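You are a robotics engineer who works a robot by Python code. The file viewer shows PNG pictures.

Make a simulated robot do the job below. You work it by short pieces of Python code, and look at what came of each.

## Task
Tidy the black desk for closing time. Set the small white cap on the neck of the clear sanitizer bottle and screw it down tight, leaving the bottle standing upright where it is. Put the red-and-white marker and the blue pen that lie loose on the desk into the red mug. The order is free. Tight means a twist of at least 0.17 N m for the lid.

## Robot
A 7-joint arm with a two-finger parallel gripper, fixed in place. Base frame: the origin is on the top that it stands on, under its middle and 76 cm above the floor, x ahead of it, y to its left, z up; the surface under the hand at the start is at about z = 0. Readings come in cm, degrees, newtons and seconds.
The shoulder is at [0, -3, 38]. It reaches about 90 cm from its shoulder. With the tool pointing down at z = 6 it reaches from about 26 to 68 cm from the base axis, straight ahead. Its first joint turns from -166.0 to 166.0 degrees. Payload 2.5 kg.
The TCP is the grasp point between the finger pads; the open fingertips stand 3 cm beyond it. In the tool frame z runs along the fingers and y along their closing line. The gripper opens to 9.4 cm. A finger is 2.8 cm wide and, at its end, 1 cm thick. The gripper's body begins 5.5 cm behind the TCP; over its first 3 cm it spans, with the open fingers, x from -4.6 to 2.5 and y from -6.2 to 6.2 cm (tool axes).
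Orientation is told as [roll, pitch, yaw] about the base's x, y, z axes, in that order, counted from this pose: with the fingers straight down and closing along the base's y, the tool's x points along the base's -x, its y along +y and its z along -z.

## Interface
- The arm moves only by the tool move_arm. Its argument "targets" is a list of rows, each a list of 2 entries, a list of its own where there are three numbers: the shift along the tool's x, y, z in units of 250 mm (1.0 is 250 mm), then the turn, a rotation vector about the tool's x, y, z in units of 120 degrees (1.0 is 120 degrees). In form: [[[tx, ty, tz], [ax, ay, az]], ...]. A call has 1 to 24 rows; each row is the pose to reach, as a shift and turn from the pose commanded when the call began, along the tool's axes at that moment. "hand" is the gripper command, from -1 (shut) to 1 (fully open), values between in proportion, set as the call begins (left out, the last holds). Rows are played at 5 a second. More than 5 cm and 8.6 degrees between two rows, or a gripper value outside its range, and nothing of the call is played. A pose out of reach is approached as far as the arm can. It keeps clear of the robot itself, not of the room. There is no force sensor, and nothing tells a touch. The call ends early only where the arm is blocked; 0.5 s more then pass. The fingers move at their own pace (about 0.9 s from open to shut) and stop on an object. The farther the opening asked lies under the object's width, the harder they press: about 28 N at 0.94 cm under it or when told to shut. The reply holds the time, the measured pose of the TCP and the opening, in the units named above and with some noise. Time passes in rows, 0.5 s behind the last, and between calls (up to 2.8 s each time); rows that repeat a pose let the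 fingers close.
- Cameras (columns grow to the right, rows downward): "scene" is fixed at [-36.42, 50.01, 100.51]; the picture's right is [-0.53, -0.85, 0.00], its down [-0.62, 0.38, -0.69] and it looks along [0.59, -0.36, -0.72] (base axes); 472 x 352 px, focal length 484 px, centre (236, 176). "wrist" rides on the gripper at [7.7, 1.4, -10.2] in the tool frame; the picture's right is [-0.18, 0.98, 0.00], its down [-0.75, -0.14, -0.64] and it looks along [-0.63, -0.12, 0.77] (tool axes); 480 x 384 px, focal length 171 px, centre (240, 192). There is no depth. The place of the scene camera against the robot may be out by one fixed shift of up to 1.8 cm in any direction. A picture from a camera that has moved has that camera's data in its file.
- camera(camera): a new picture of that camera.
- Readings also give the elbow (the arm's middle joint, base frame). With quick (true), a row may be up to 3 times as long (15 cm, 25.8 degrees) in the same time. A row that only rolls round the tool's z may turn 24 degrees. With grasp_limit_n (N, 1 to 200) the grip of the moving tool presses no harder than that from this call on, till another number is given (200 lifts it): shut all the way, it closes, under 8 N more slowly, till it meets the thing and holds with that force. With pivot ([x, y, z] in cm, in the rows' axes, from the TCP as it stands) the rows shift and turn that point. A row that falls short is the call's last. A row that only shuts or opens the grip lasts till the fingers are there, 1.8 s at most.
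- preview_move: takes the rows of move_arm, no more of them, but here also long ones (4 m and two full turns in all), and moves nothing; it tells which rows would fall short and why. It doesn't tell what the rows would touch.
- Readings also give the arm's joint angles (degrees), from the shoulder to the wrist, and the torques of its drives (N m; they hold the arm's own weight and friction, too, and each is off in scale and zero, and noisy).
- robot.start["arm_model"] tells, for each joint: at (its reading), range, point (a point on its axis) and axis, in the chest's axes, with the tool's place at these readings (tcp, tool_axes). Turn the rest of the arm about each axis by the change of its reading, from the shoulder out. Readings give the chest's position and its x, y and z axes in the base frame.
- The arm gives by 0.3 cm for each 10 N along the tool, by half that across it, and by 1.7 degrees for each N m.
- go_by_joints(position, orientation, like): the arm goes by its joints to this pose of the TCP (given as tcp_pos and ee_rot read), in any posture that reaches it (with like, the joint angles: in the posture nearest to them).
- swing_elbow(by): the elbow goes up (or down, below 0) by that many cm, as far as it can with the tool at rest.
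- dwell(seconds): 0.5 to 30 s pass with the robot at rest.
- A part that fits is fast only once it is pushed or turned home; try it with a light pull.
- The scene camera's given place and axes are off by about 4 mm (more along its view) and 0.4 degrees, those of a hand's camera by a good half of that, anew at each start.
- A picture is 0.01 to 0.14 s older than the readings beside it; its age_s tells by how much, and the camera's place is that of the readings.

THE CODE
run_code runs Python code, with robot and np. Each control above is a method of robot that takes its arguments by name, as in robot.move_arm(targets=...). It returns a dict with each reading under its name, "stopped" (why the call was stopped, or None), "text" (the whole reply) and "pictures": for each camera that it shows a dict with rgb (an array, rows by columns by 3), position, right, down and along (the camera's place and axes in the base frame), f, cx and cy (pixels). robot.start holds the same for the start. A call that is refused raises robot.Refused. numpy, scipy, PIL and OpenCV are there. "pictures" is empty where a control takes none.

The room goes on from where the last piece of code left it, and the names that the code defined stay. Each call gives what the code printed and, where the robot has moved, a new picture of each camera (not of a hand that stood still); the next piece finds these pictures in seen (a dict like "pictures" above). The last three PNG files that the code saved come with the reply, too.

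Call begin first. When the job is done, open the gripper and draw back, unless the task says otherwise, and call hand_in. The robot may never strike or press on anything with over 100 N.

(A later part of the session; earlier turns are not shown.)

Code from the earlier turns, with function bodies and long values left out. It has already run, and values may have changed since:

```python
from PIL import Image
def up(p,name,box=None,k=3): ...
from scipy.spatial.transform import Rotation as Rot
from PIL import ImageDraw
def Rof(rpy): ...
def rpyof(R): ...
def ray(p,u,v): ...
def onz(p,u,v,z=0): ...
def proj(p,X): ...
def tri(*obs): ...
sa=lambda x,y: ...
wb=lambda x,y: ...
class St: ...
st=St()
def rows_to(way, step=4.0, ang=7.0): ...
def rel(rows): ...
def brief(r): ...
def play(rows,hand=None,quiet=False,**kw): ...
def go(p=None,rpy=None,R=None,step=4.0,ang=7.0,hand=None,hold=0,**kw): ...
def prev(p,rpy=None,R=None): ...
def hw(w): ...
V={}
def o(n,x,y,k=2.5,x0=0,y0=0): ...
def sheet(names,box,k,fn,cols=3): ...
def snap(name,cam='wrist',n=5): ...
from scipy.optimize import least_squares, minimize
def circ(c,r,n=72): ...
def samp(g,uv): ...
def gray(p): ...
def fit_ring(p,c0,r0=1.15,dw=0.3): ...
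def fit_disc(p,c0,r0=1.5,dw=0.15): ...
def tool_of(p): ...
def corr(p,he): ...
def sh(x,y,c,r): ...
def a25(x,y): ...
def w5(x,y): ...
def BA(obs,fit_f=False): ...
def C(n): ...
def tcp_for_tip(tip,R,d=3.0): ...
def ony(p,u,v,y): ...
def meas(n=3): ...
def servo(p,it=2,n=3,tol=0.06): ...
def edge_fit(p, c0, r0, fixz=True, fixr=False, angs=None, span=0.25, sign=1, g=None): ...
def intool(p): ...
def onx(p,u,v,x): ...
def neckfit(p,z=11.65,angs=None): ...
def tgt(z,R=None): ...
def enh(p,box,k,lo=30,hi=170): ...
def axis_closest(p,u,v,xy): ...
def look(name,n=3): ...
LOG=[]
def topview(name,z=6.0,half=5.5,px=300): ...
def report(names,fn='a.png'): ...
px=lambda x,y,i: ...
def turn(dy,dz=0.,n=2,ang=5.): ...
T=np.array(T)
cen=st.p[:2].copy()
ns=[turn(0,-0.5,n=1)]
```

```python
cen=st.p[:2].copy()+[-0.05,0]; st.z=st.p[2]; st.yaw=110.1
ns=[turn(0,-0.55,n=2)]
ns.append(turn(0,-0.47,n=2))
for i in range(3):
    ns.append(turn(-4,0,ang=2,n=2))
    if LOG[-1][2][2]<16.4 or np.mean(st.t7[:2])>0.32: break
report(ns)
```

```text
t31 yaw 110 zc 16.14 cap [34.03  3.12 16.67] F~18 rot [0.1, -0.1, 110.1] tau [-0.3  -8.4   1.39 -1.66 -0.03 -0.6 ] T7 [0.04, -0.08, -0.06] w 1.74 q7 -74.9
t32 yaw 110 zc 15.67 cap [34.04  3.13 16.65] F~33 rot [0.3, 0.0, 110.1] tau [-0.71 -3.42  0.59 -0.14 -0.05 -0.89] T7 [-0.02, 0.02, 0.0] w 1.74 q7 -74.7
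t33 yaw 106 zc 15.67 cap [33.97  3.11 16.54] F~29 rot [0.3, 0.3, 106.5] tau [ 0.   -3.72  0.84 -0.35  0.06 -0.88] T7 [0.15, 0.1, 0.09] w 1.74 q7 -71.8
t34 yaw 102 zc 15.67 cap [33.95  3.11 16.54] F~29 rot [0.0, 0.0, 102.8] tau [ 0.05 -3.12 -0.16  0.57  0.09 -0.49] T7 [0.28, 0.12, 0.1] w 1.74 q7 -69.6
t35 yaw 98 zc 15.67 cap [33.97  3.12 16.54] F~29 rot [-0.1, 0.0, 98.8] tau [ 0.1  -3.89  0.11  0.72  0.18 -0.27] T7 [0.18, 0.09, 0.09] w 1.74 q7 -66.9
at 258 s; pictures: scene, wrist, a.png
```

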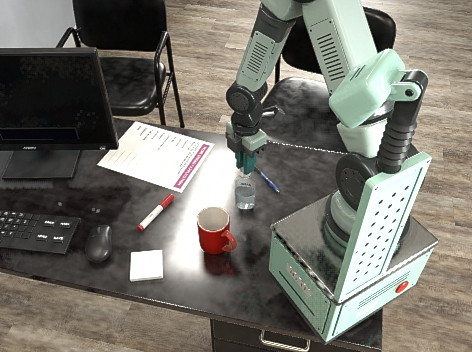

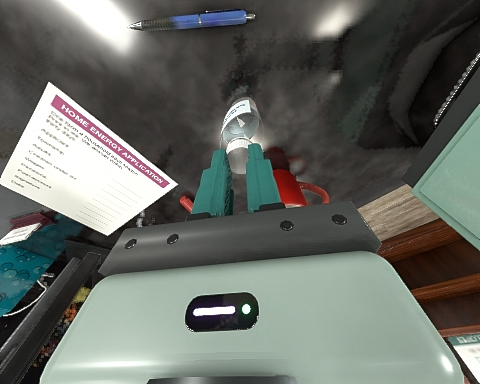

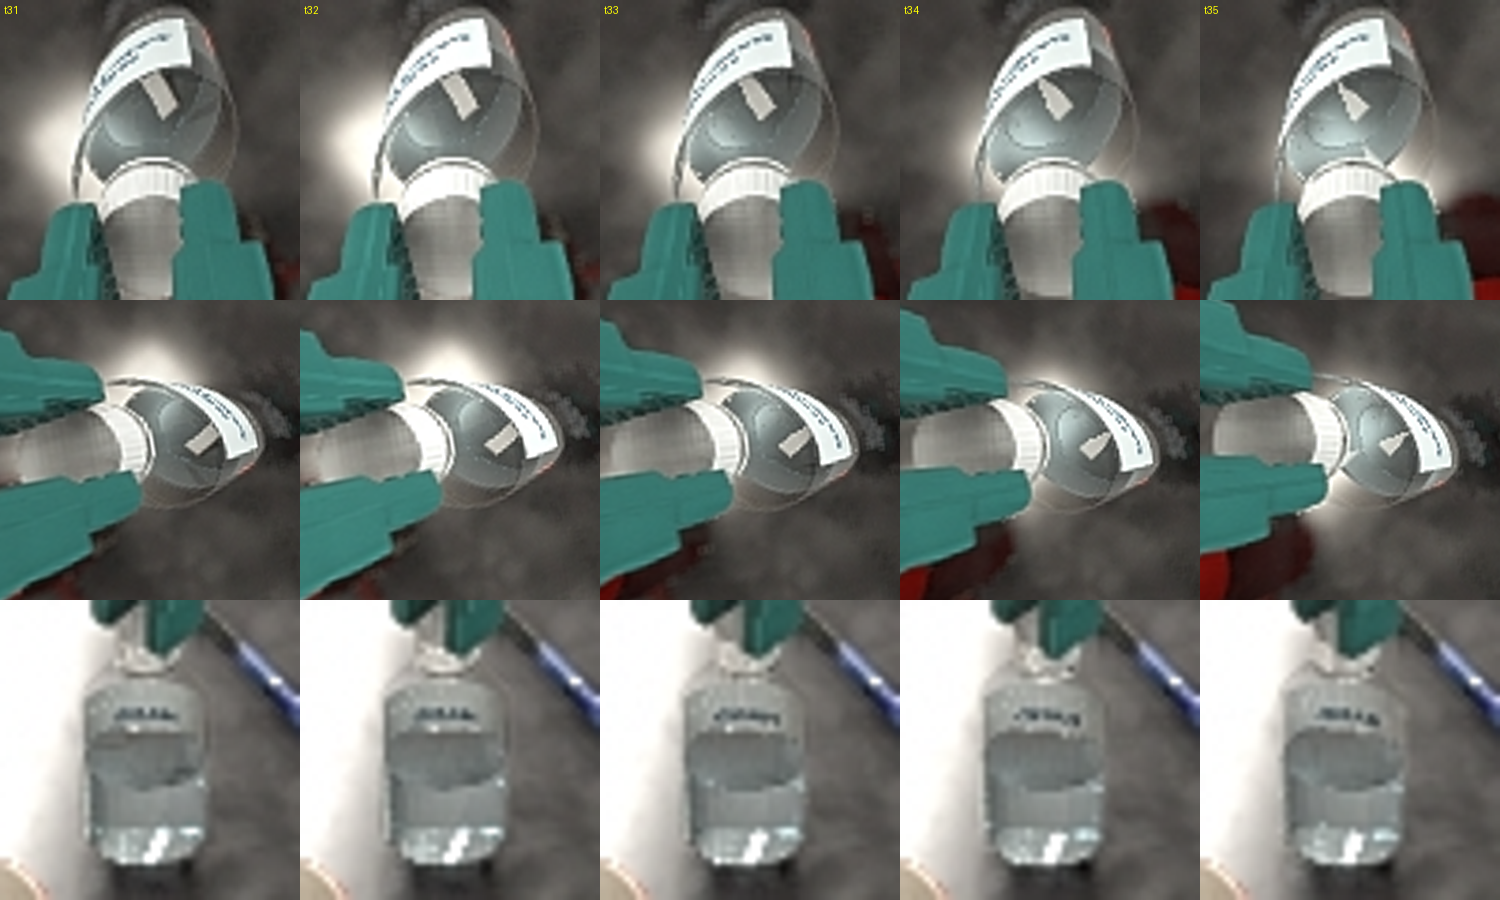

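```python
ns=[turn(0,-0.1,n=1)]
for i in range(2): ns.append(turn(-3,0,ang=1.5,n=1))
turn(0,1.0,n=1); go(st.p+[0,0,3.5],step=1.2); m,R=meas(2); snap('v1',n=1); snap('v1s','scene',1)
print(edge_fit(C('v1'),[33.9,3.0,13.55],1.38))
report(['t0']+ns+['v1'])
up(V['v1'],'b.png',(210,85,270,175),8)
```

```text
t36 yaw 98 zc 15.57 cap [34.    3.1  16.54] F~32 rot [0.0, 0.0, 98.3] tau [ 0.93 -2.98  0.08  0.39 -0.07 -0.43] T7 [0.0, 0.03] w 1.74 q7 -66.9
t37 yaw 95 zc 15.57 cap [33.97  3.1  16.54] F~32 rot [-0.2, 0.0, 96.1] tau [ 0.35 -2.52 -0.56  1.23  0.13 -0.18] T7 [0.29, 0.23] w 1.74 q7 -65.1
t38 yaw 92 zc 15.57 cap [33.99  3.12 16.54] F~32 rot [-0.2, 0.1, 92.8] tau [ 0.72 -2.84  0.21 -0.01  0.18 -0.56] T7 [0.23, 0.14] w 1.74 q7 -63.1
t39 yaw 92 zc 16.57 cap [33.98  3.13 16.57] F~0 rot [-0.1, 0.1, 92.3] tau [ -0.42 -12.22   0.99  -2.23   0.04  -0.28] T7 [0.0, 0.04] w 1.74 q7 -62.8
t 263.5 tcp [34.05, 2.95, 20.03] rot [-0.1, 0.1, 92.2] w 1.74 | cmd [33.95  3.1  20.07] [ 0.   0.  92.1] | stop None
   q [2.8, 26.3, 14.6, 133.1, -17.6, 22.2, -65.5] tau [-0.46, -12.69, 1.87, -3.62, 0.07, 0.0, 0.05]
(array([34.  ,  3.07, 13.55]), np.float64(1.3773909917001625), np.float64(0.020551578144548444))
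at 264 s; pictures: scene, wrist, a.png, b.png
```

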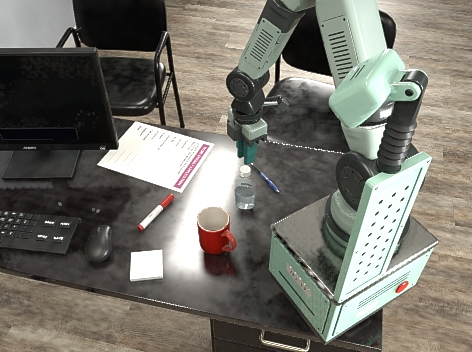

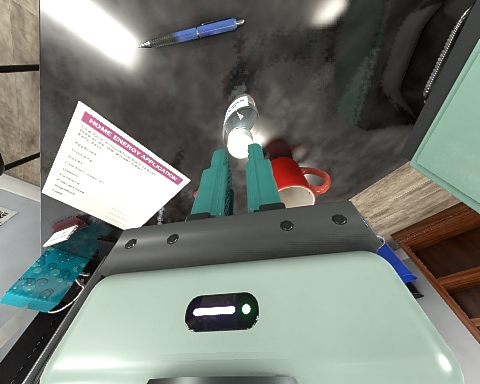

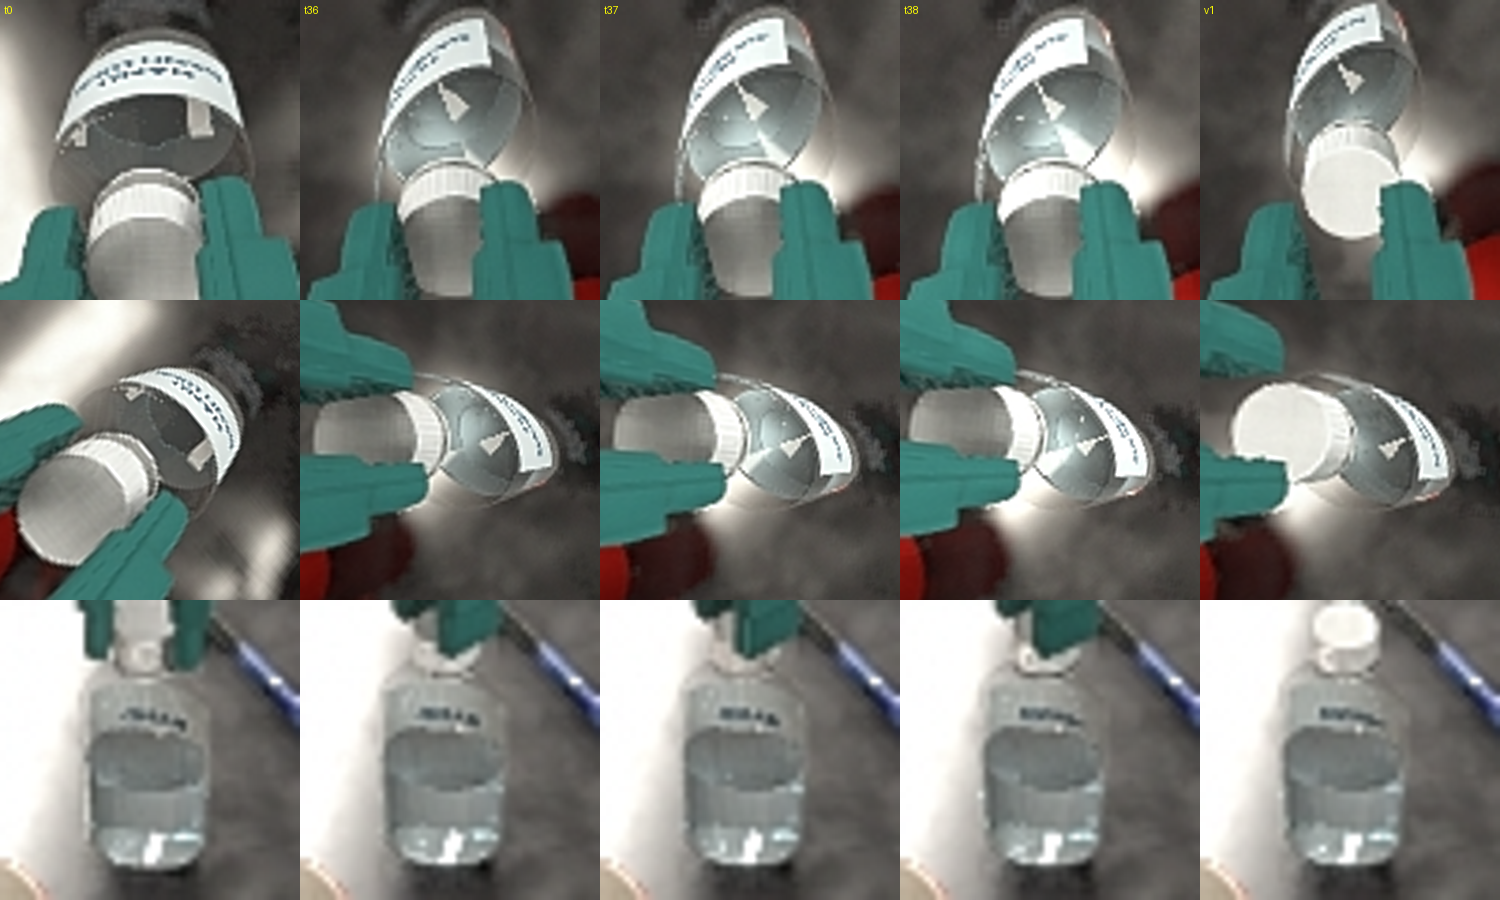

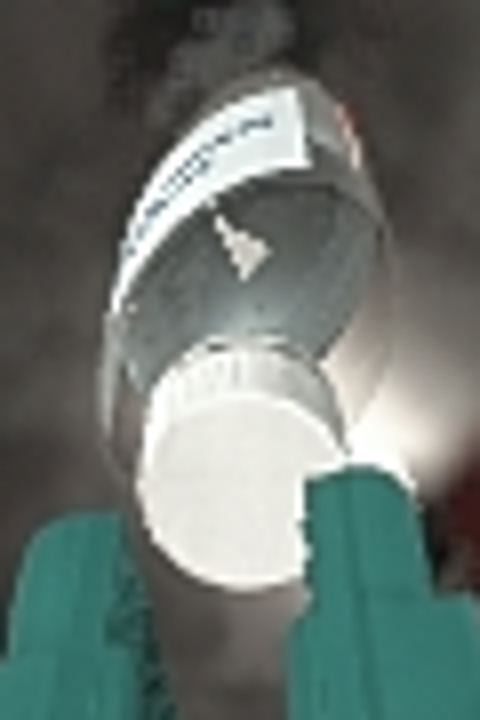

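```python
go([34,3.1,26],hand=hw(4.6),quiet=True)
go([36,14,26],[0,0,115]); snap('m0',n=1)
go([44,21,20],[0,0,115]); snap('m1',n=1)
def rimfit(names,c0=(26.8,17.2,11.3),r0=4.0):
    gs=[(C(n),gray(V[n])) for n in names]
    def f(x):
        s_=0
        for p,g in gs:
            uv=proj(p,circ(x[:3],x[3])); uv2=proj(p,circ(x[:3],x[3]+.3)); uv1=proj(p,circ(x[:3],x[3]-.3))
            s_+=(samp(g,uv)-.6*samp(g,uv2)-.4*samp(g,uv1)).mean()
        return -s_/len(gs)
    best=min(([c0[0]+a,c0[1]+b,c0[2]+c,r0+d] for a in (-.3,0,.3) for b in (-.3,0,.3) for c in (-.6,-.3,0,.3) for d in (-.2,0,.2)),key=f)
    x=minimize(f,best,method='Nelder-Mead',options=dict(initial_simplex=np.array(best)+np.vstack([np.zeros(4),np.eye(4)*.1]))).x
    return x,-f(x)
print(rimfit(['a1','b-135','t16','t4','w0','t14']))
up(V['m0'],'a.png',(0,0,480,260),2.5); up(V['m1'],'b.png',(120,20,360,230),4)
```

```text
t 266.7 tcp [35.92, 14.15, 25.96] rot [0.1, 0.4, 114.8] w 4.56 | cmd [36. 14. 26.] [  0.   0. 115.] | stop None
   q [-3.8, 24.8, 26.2, 120.8, -18.1, 38.3, -72.6] tau [0.69, -14.4, 2.87, -4.86, -0.02, -0.11, -0.12]
t 267.9 tcp [44.23, 21.01, 19.8] rot [0.2, 0.2, 115.2] w 4.56 | cmd [44. 21. 20.] [  0.   0. 115.] | stop None
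   q [-12.7, 43.5, 22.1, 99.2, -23.1, 42.0, -68.3] tau [0.63, -19.62, 3.48, -4.56, 0.02, 0.01, -0.01]
(array([27.02, 17.04, 10.63,  3.62]), np.float64(19.429295821432675))
at 268 s; pictures: scene, wrist, a.png, b.png
```

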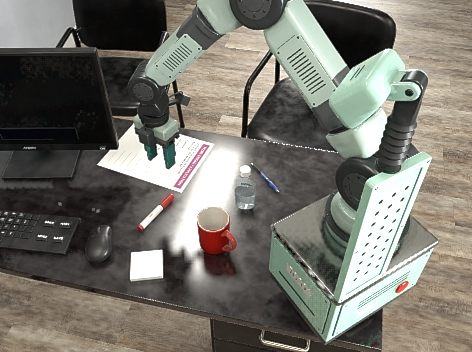

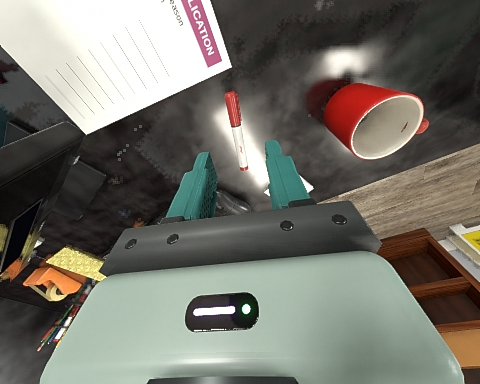

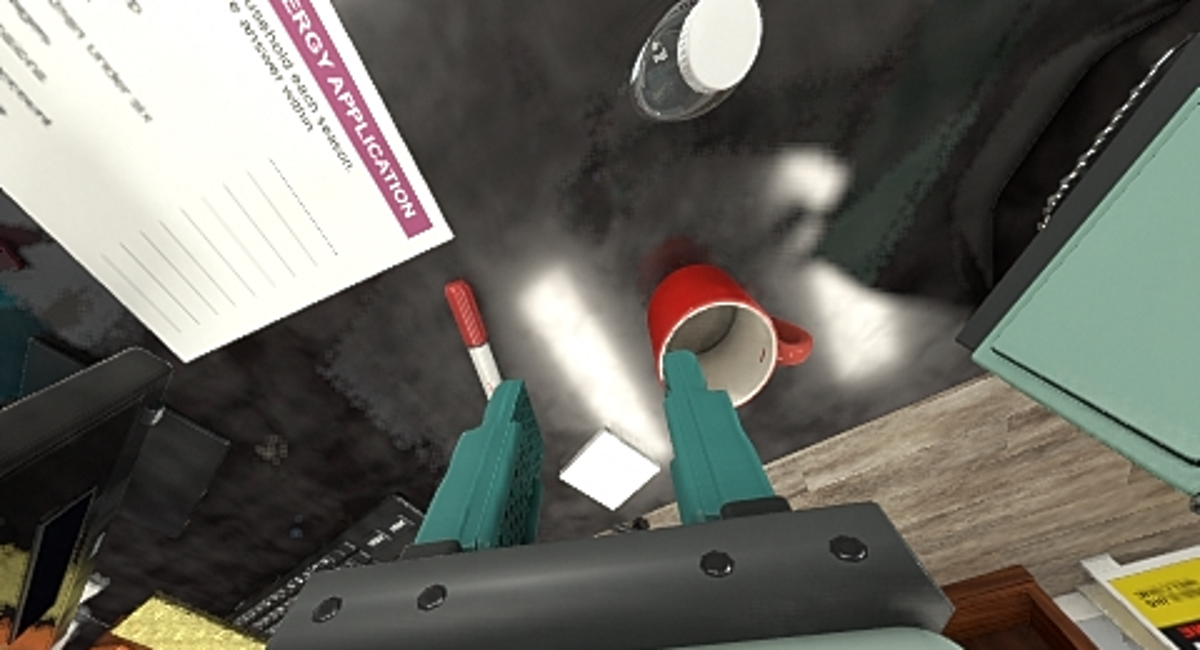

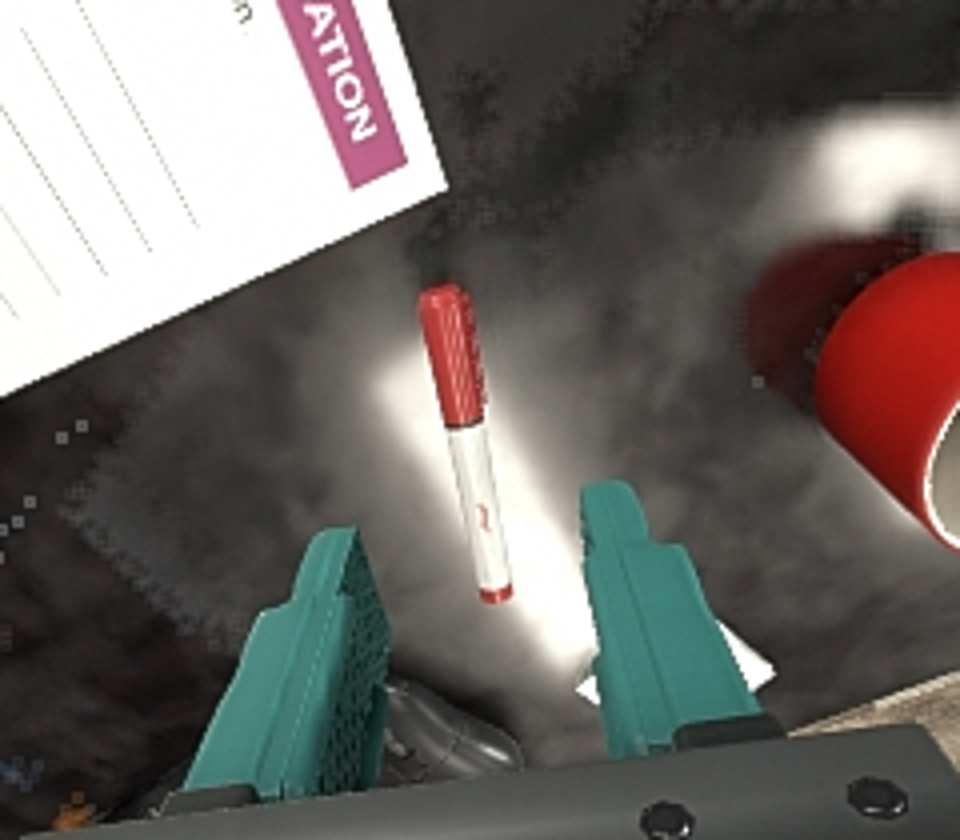

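```python
def rimfit(names):
    gs=[(C(n),gray(V[n])) for n in names]
    def f(x):
        return -np.mean([(samp(g,proj(p,circ(x[:3],x[3]-.12)))-samp(g,proj(p,circ(x[:3],x[3]+.15)))).mean() for p,g in gs])
    best=min(([26.9+a,17.1+b,c,d] for a in (-.3,0,.3) for b in (-.3,0,.3) for c in np.arange(9.6,12,.3) for d in (3.7,3.9,4.1,4.3)),key=f)
    x=minimize(f,best,method='Nelder-Mead',options=dict(initial_simplex=np.array(best)+np.vstack([np.zeros(4),np.eye(4)*.1]))).x
    return x,-f(x)
MUG,sc=rimfit(['a1','b-135','t16','t4','w0','m1']); print(MUG,sc)
S=Image.new('RGB',(1500,500))
for i,n in enumerate(('a1','t16','m1')):
    uv=proj(C(n),circ(MUG[:3],MUG[3],24)); c=uv.mean(0).astype(int); bx=(c[0]-62,c[1]-62,c[0]+63,c[1]+63)
    im=Image.fromarray(V[n]['rgb']).crop(bx).resize((500,500),Image.BICUBIC); d=ImageDraw.Draw(im)
    for q in (uv+.5-bx[:2])*4: d.ellipse([q[0]-2,q[1]-2,q[0]+2,q[1]+2],fill=(0,255,0))
    for q in (proj(C(n),circ([MUG[0],MUG[1],0.7],3.0,24))+.5-bx[:2])*4: d.ellipse([q[0]-2,q[1]-2,q[0]+2,q[1]+2],fill=(0,0,255))
    S.paste(im,(500*i,0))
S.save('a.png')
A=onz(C('m1'),120+442/4-.5,20+287/4-.5,0.85); B=onz(C('m1'),120+497/4-.5,20+599/4-.5,0.85); u=(B-A)/np.linalg.norm(B-A)
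print(A,B,np.linalg.norm(B-A),np.degrees(np.arctan2(u[1],u[0])))
def Rtilt(psi,tilt): return Rof([0,0,psi])@Rot.from_euler('y',tilt,degrees=True).as_matrix()
psi=np.degrees(np.arctan2(u[1],u[0])); Rg=Rtilt(psi,-25); print(Rg)
G=A+u*2.8; tcpg=G-Rg[:,2]*2.8+[0,0,0.0]; print(tcpg)
prev(tcpg,R=Rg)
Rr=Rtilt(psi,65); print(Rr); prev(np.array([MUG[0],MUG[1],12.5])-Rr[:,2]*2.8,R=Rr);prev(np.array([MUG[0],MUG[1],24])-Rr[:,2]*2.8,R=Rr)
```

```text
[27.29 16.37  9.51  3.85] 124.08789261937532
[46.28 18.55  0.85] [40.67 31.17  0.85] 13.80860031743579 113.95942316383841
[[ 0.37 -0.91 -0.17]
 [-0.83 -0.41  0.39]
 [-0.42  0.   -0.91]]
[45.62 20.02  3.39]
every row is in reach
[[ 0.17 -0.91  0.37]
 [-0.39 -0.41 -0.83]
 [ 0.91  0.   -0.42]]
every row is in reach
every row is in reach
at 268 s; pictures: scene, wrist, a.png
```

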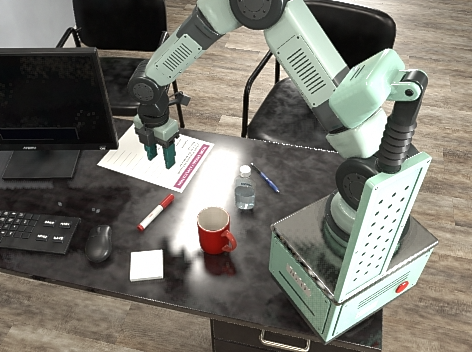

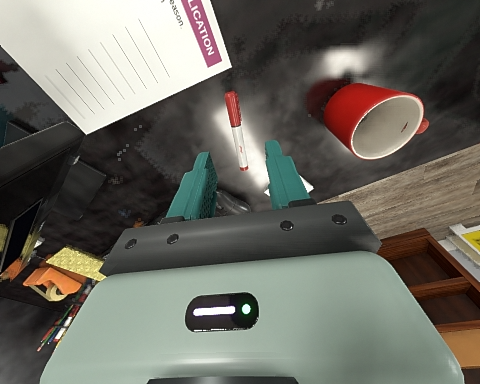

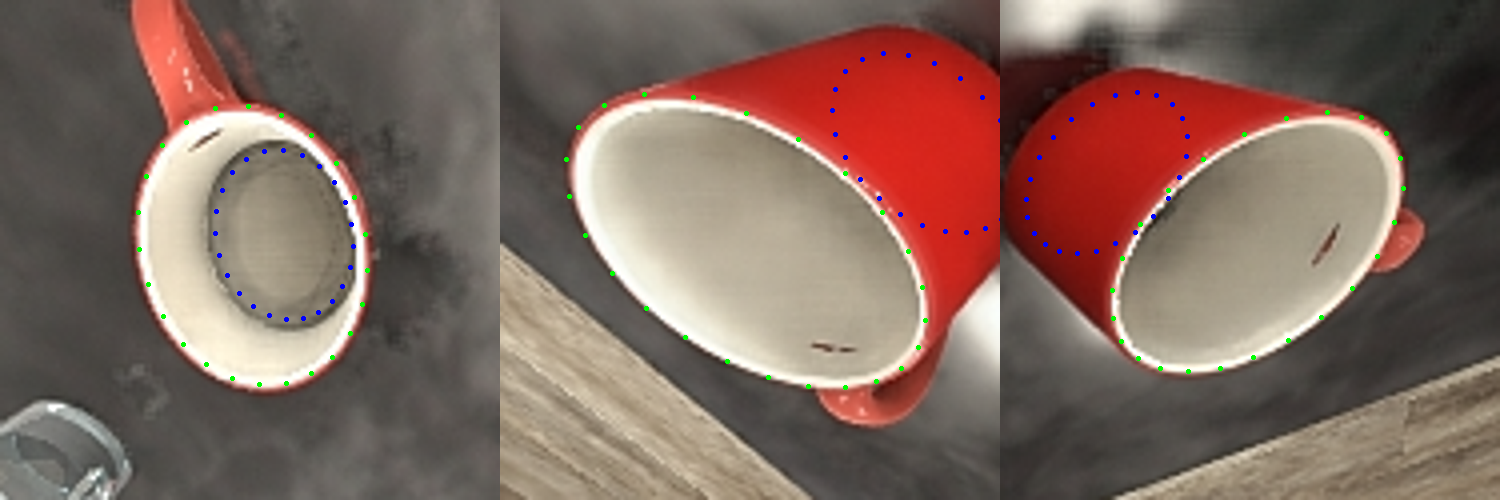

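```python
Rg=Rtilt(psi,-20); tip=A+u*3.3; tip[2]=0.8
go(tcp_for_tip(tip+[0,0,9],Rg),R=Rg,hand=hw(4.6)); pt=tcp_for_tip(tip+[0,0,2.2],Rg); go(pt,step=2); servo(pt,1); snap('m2',n=1)
def mark(name,pts,fn,box=(160,70,320,230),k=6):
    im=Image.fromarray(V[name]['rgb']).crop(box).resize(((box[2]-box[0])*k,(box[3]-box[1])*k),Image.BICUBIC); d=ImageDraw.Draw(im)
    for q in (proj(C(name),np.array(pts))+.5-box[:2])*k: d.ellipse([q[0]-3,q[1]-3,q[0]+3,q[1]+3],fill=(0,255,0))
    im.save(fn)
mark('m2',[A,A+u*3.3,A+u*7,B],'a.png')
```

```text
t 269.0 tcp [45.56, 20.55, 12.58] rot [0.0, -19.8, 113.8] w 4.56 | cmd [45.36 20.63 12.62] [  0.   -20.   113.96] | stop None
   q [3.8, 57.9, 34.0, 96.6, -15.5, 34.1, -84.2] tau [0.36, -20.56, 5.17, -4.18, 0.22, -0.12, 0.05]
t 270.2 tcp [45.37, 20.53, 5.67] rot [0.0, -19.7, 113.9] w 4.56 | cmd [45.36 20.63  5.82] [  0.   -20.   113.96] | stop None
   q [1.6, 66.1, 30.8, 93.4, -18.0, 29.1, -84.8] tau [-0.07, -20.94, 4.94, -2.74, 0.17, -0.09, 0.01]
at [45.36 20.63  5.75] [ -0.  -19.7 113.9] want [45.36 20.63  5.82] cmd [45.38 20.72  5.96] tau [ -0.03 -20.8    5.25  -3.27   0.14  -0.09  -0.06] w 4.56
at 274 s; pictures: scene, wrist, a.png
```

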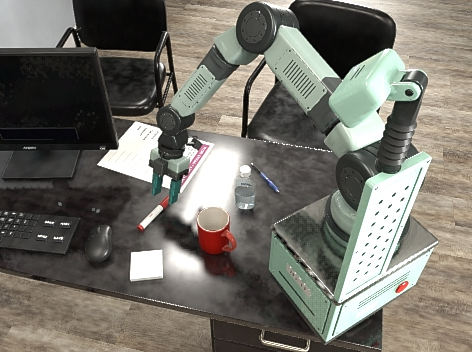

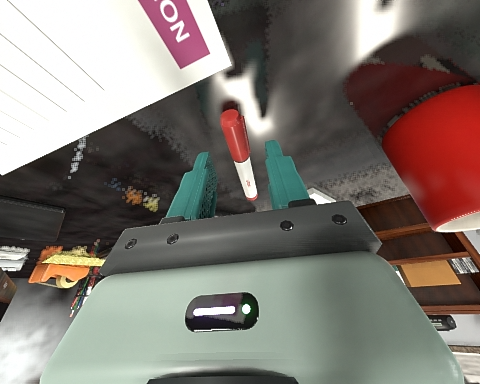

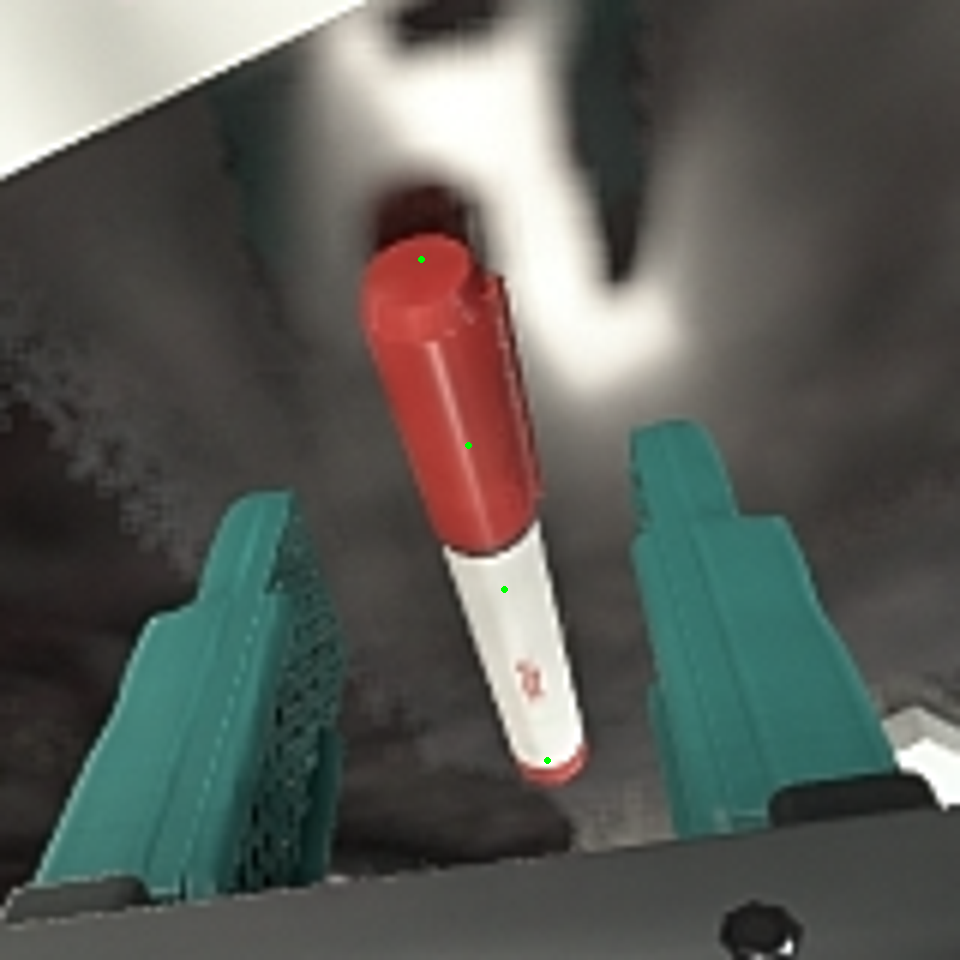

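```python
pt=tcp_for_tip(tip,Rg); go(st.p+[0,0,-2.15],step=.8,quiet=True); m,R=meas(3); print(m,pt,st.tau)
if abs(m[2]-pt[2])>0.1: go(st.p+[0,0,pt[2]-m[2]],quiet=True)
go(hand=-1,grasp_limit_n=14,hold=6,quiet=True); mg,Rgm=meas(3); print(mg,st.w,st.tau); snap('m3',n=1)
go(st.p+[0,0,5],step=1.5); snap('m4',n=1)
sheet(['m3','m4'],(180,100,300,230),5.5,'a.png',2)
up(snap('s6','scene',1),'b.png',(110,120,250,260),6)
```

```text
[45.21 20.71  3.6 ] [45.36 20.63  3.62] [  0.1  -20.84   5.15  -2.88   0.2   -0.04  -0.06]
[45.21 20.71  3.6 ] 1.9400000000000002 [  0.31 -21.04   5.23  -3.11   0.16  -0.08  -0.05]
t 281.4 tcp [45.38, 20.65, 8.74] rot [0.0, -19.7, 113.9] w 1.94 | cmd [45.38 20.72  8.81] [  0.   -20.   113.96] | stop None
   q [2.6, 62.4, 32.3, 95.3, -17.4, 31.0, -84.0] tau [0.68, -20.09, 5.5, -3.8, 0.24, 0.01, -0.06]
at 281 s; pictures: scene, wrist, a.png, b.png
```

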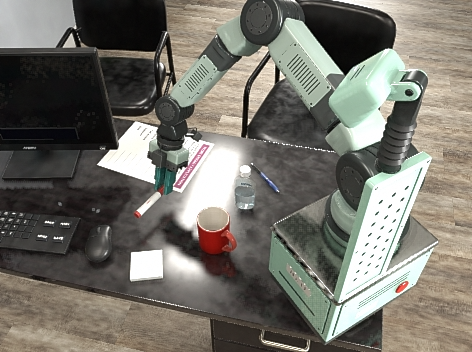

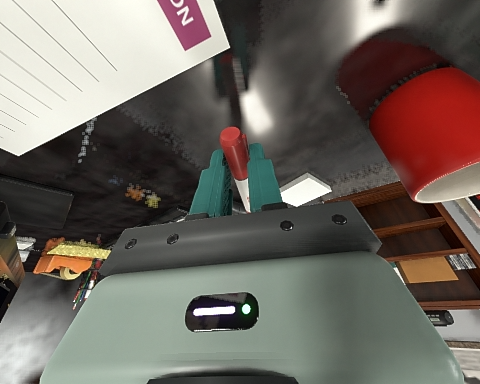

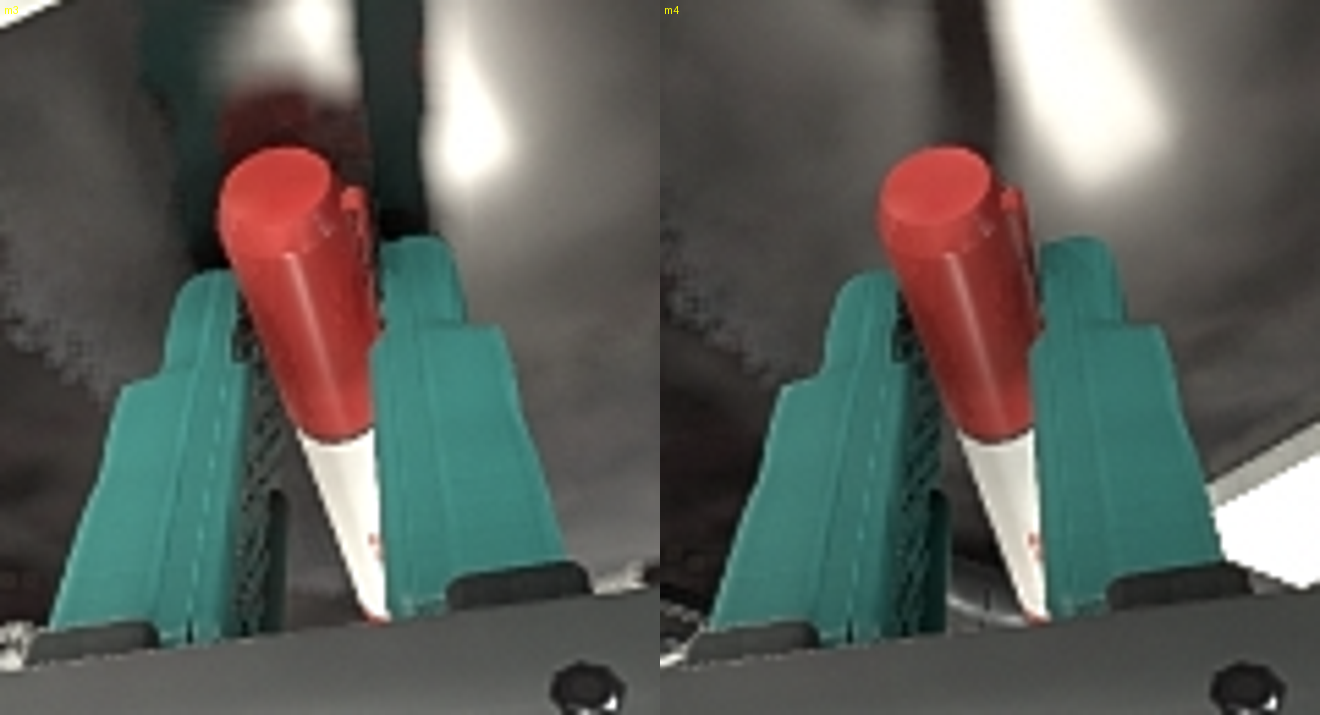

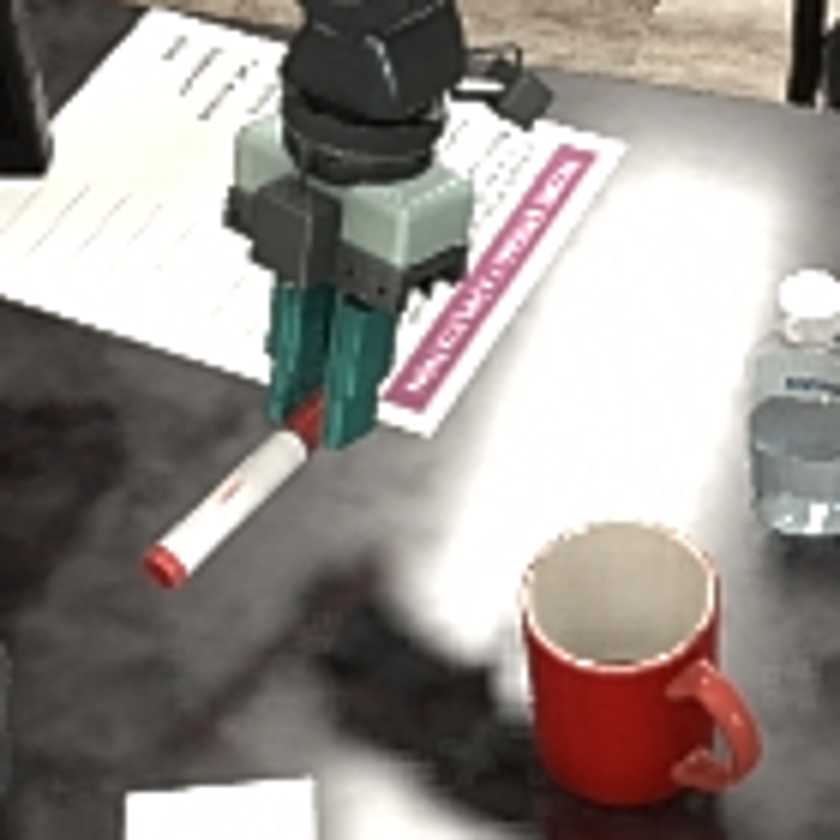

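```python
endT=Rgm.T@(B-mg); endT[1]=-0.1; topT=Rgm.T@(A-mg); topT[1]=-0.1; print(endT,topT)
h=np.array([np.cos(np.radians(psi)),np.sin(np.radians(psi)),0]); mc=np.array([MUG[0],MUG[1],0])
def tcp_for(pt,R,T): return np.array(pt,float)-R@T
go([43,22,26],step=3.5)
Rv=Rtilt(psi,70); p1=tcp_for(mc+[0,0,14],Rv,endT); print(p1); prev(p1,R=Rv)
go([35,22,27],R=Rtilt(psi,25),ang=6,step=3); go(p1,R=Rv,ang=6,step=3); snap('m5',n=1); snap('s7','scene',1)
print(st.last['text'])
up(V['m5'],'a.png',(160,100,340,240),5); up(V['s7'],'b.png',(100,100,300,290),5)
```

```text
[-9.8  -0.1   6.43] [ 3.2  -0.1   1.78]
t 282.9 tcp [42.99, 21.9, 25.85] rot [0.0, -19.7, 113.9] w 1.94 | cmd [43. 22. 26.] [  0.   -20.   113.96] | stop None
   q [6.7, 41.9, 41.1, 100.7, -9.1, 44.7, -81.4] tau [0.5, -16.71, 5.15, -5.58, 0.45, 0.0, -0.08]
[26.1  18.79 25.41]
every row is in reach
t 284.9 tcp [34.84, 22.0, 26.89] rot [-0.3, 25.4, 113.8] w 1.94 | cmd [35. 22. 27.] [  0.    25.   113.96] | stop None
   q [-32.1, 31.3, 18.6, 109.6, -38.8, 58.8, -38.9] tau [-0.16, -16.21, 2.04, -5.69, -0.19, 0.39, -0.01]
t 287.0 tcp [26.21, 18.69, 25.45] rot [0.3, 70.3, 114.5] w 1.94 | cmd [26.1  18.79 25.41] [ -0.    70.   113.96] | stop None
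   q [-57.3, 45.4, 9.8, 114.3, -49.2, 89.0, -11.6] tau [1.09, -17.71, 1.21, -3.02, -0.19, 1.08, -0.03]
t: 287.0
tcp_pos: [26.21, 18.69, 25.45]
ee_rot: [0.3, 70.3, 114.5]
width: 1.94
joint angles: [-57.3, 45.4, 9.8, 114.3, -49.2, 89.0, -11.6]
joint torques: [1.09, -17.71, 1.21, -3.02, -0.19, 1.08, -0.03]
elbow: [14.8, 21.74, 61.11]
joints allow a turn about the tool's z of: [220.0, -170.0]
chest position: [0.08, 0.02, 38.05]
chest axes: [[1.0, 0.0, 0.0], [0.0, 1.0, 0.0], [0.0, 0.0, 1.0]]
at 287 s; pictures: scene, wrist, a.png, b.png
```

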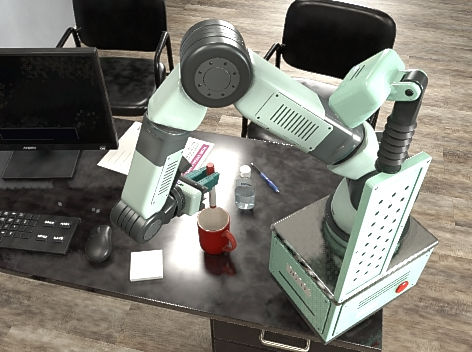

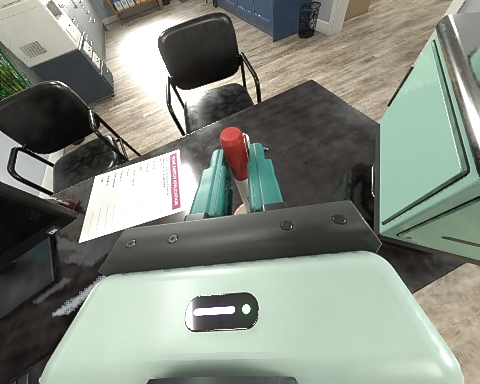

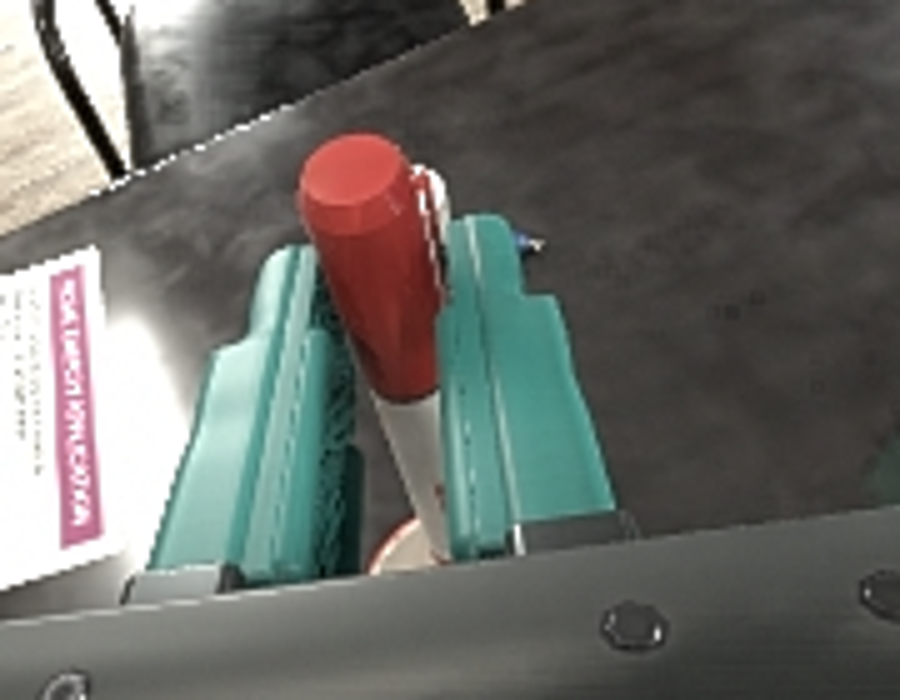

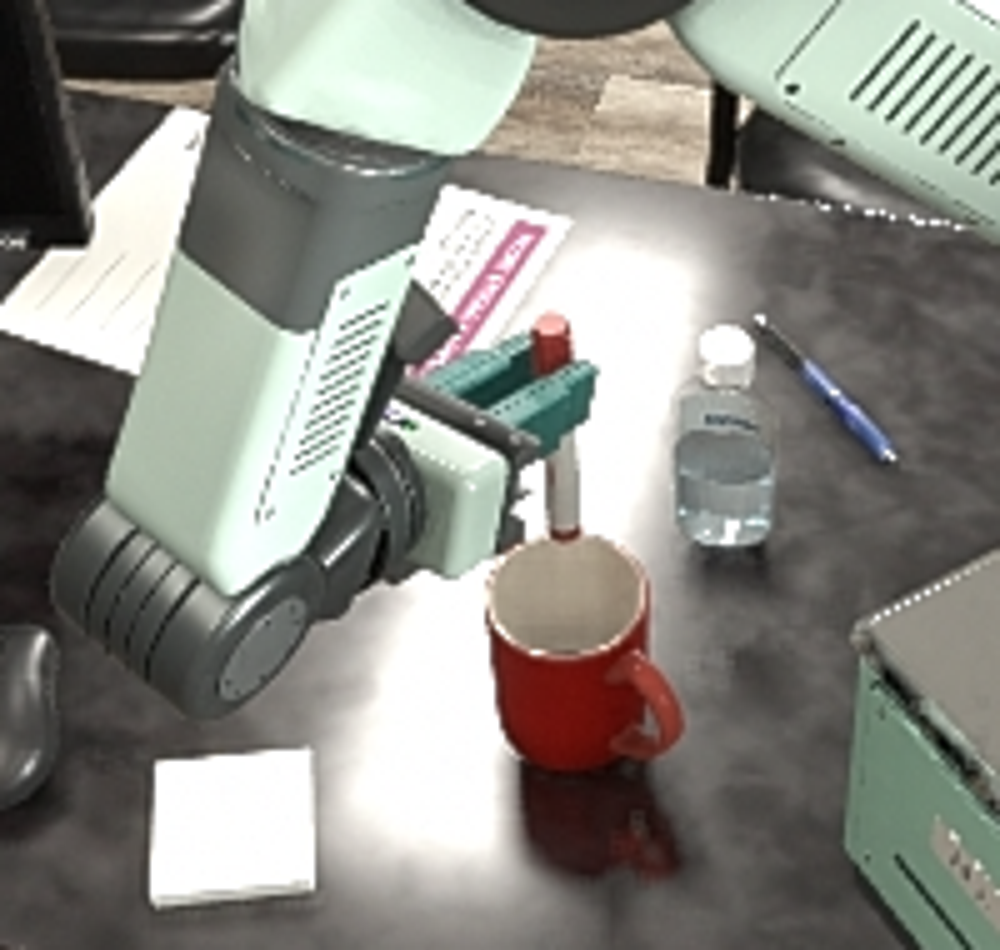

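```python
go(tcp_for(mc+[0,0,7],Rv,endT),step=2); snap('m6',n=1); snap('s8','scene',1)
Rv2=Rtilt(psi,80); p2=tcp_for(mc+h*1.0+[0,0,2.0],Rv2,endT); go(p2,R=Rv2,step=1.3,ang=3); m,R=meas(2); print(m+R@endT,st.tau)
go(st.p+[0,0,1.3-(m+R@endT)[2]],step=.4); m,R=meas(2); print(m+R@endT,st.tau); snap('m7',n=1); snap('s9','scene',1)
sheet(['m6','m7'],(160,100,340,240),3.6,'a.png',2); sheet(['s8','s9'],(120,150,290,290),4,'b.png',2)
```

```text
t 288.2 tcp [25.85, 18.88, 18.11] rot [0.0, 70.1, 113.9] w 1.94 | cmd [26.1  18.79 18.41] [ -0.    70.   113.96] | stop None
   q [-58.2, 55.7, 8.8, 111.2, -50.2, 84.3, -5.9] tau [0.26, -19.12, 1.62, -1.37, -0.17, 1.05, 0.02]
t 289.6 tcp [24.82, 21.32, 12.62] rot [0.4, 80.2, 114.6] w 1.94 | cmd [24.91 21.47 12.77] [ -0.    80.   113.96] | stop None
   q [-63.5, 70.0, 6.7, 98.5, -48.5, 92.6, -4.6] tau [0.38, -20.41, 0.57, -1.15, -0.2, 1.16, 0.02]
[26.81 17.11  1.89] [ -0.13 -20.38   0.77  -1.27  -0.14   1.22  -0.04]
t 291.3 tcp [24.89, 21.36, 12.12] rot [0.3, 80.0, 114.3] w 1.94 | cmd [24.91 21.47 12.19] [ -0.    80.   113.96] | stop None
   q [-63.5, 70.8, 6.6, 97.7, -48.6, 92.4, -4.6] tau [-0.11, -20.1, 0.82, -1.26, -0.22, 1.17, -0.07]
[26.85 17.15  1.35] [ -0.23 -20.02   0.76  -1.09  -0.16   1.19  -0.11]
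at 292 s; pictures: scene, wrist, a.png, b.png
```

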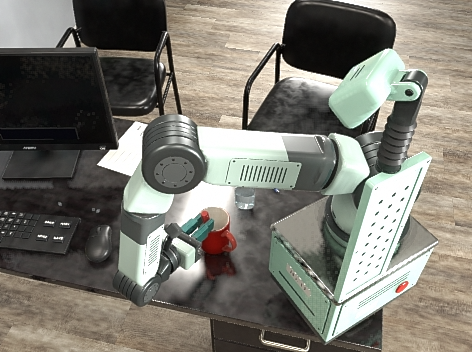

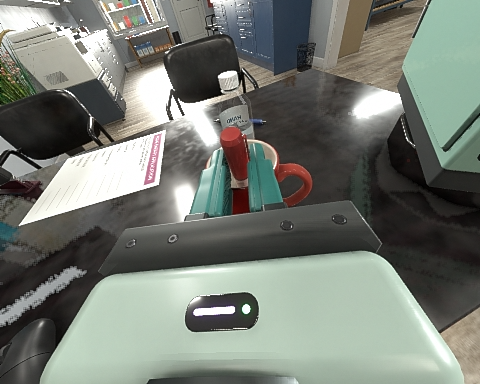

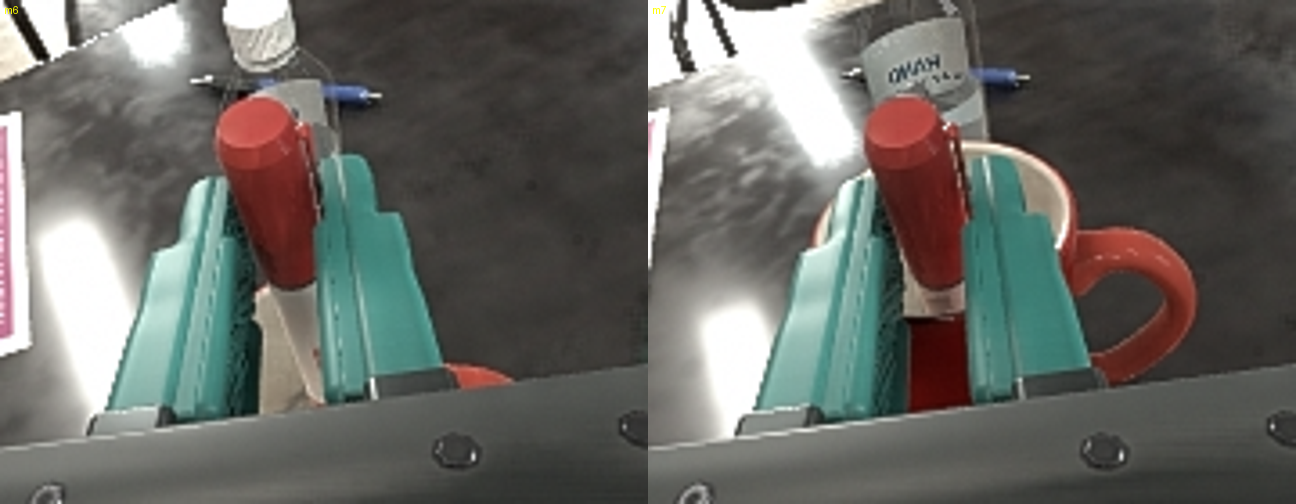

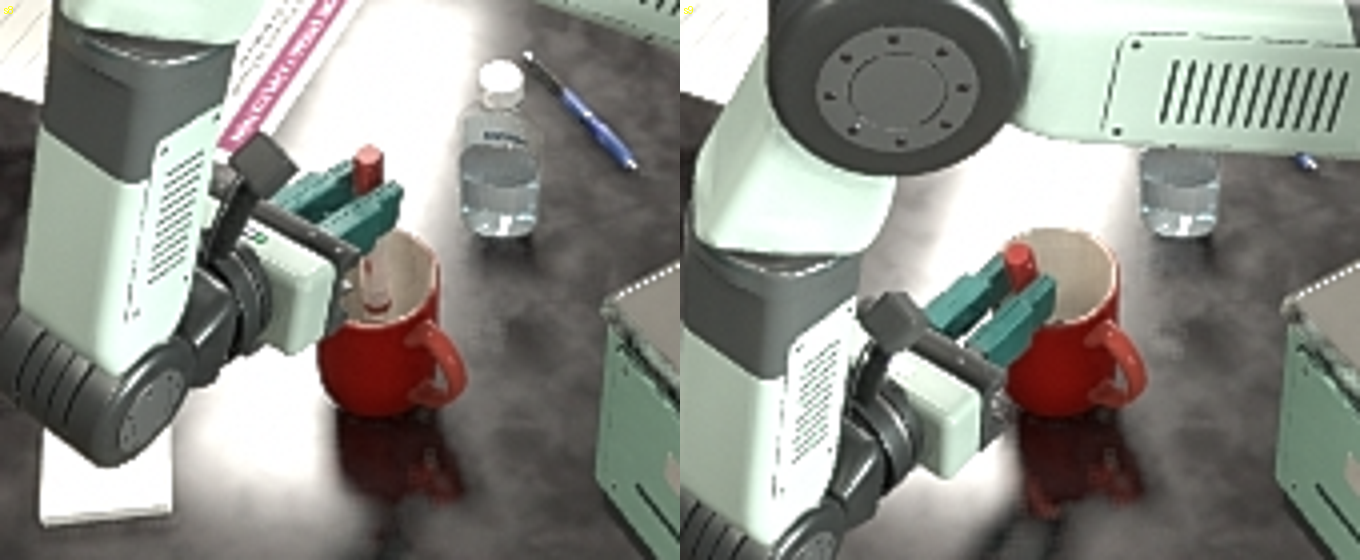

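```python
e0=st.p+st.R@endT
way=[(tcp_for(e0+h*0.3,Rtilt(psi,t),endT),Rtilt(psi,t)) for t in (76,72,68,64,61,58)]
play(rows_to(way)); m,R=meas(2); print(m+R@endT,m+R@topT,st.tau)
go(st.p+[0,0,-0.3],quiet=True); snap('m8',n=1)
go(hand=hw(3.6),hold=6); snap('m9',n=1); snap('s10','scene',1)
go(st.p-st.R[:,2]*5+[0,0,2],step=1.5); go(st.p+[0,0,8],step=2.5); snap('m10',n=1); snap('s11','scene',1)
sheet(['m8','m9','m10'],(160,80,340,240),2.8,'a.png',3); sheet(['s10','s11'],(120,150,290,290),4,'b.png',2)
```

```text
t 293.9 tcp [26.22, 17.75, 13.07] rot [0.1, 58.2, 114.3] w 1.94 | cmd [26.56 17.75 13.14] [  0.    58.   113.96] | stop None
   q [-53.9, 56.7, 9.9, 114.5, -54.1, 70.2, -3.0] tau [-0.04, -17.84, 0.79, -1.55, -0.09, 1.04, 0.03]
[26.43 17.46  1.34] [27.61 14.85 14.85] [  0.22 -18.39   1.04  -1.88  -0.05   1.04  -0.02]
t 297.2 tcp [26.44, 17.67, 12.71] rot [0.1, 58.4, 114.3] w 3.65 | cmd [26.56 17.75 12.84] [  0.    58.   113.96] | stop None
   q [-54.0, 57.2, 9.7, 114.3, -54.3, 70.0, -2.8] tau [0.01, -18.41, 1.08, -1.82, -0.07, 1.02, -0.1]
t 298.6 tcp [24.68, 21.63, 17.26] rot [0.1, 58.3, 114.3] w 3.65 | cmd [24.84 21.63 17.49] [  0.    58.   113.96] | stop None
   q [-56.2, 52.3, 12.9, 111.4, -48.8, 77.0, -7.0] tau [0.15, -18.08, 1.44, -2.42, -0.12, 1.06, -0.1]
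t 299.9 tcp [24.9, 21.67, 25.51] rot [0.2, 58.3, 114.3] w 3.65 | cmd [24.84 21.63 25.49] [  0.    58.   113.96] | stop None
   q [-54.9, 40.9, 14.6, 113.4, -45.7, 83.3, -13.8] tau [0.53, -17.05, 1.36, -3.53, -0.32, 1.01, -0.05]
at 300 s; pictures: scene, wrist, a.png, b.png
```

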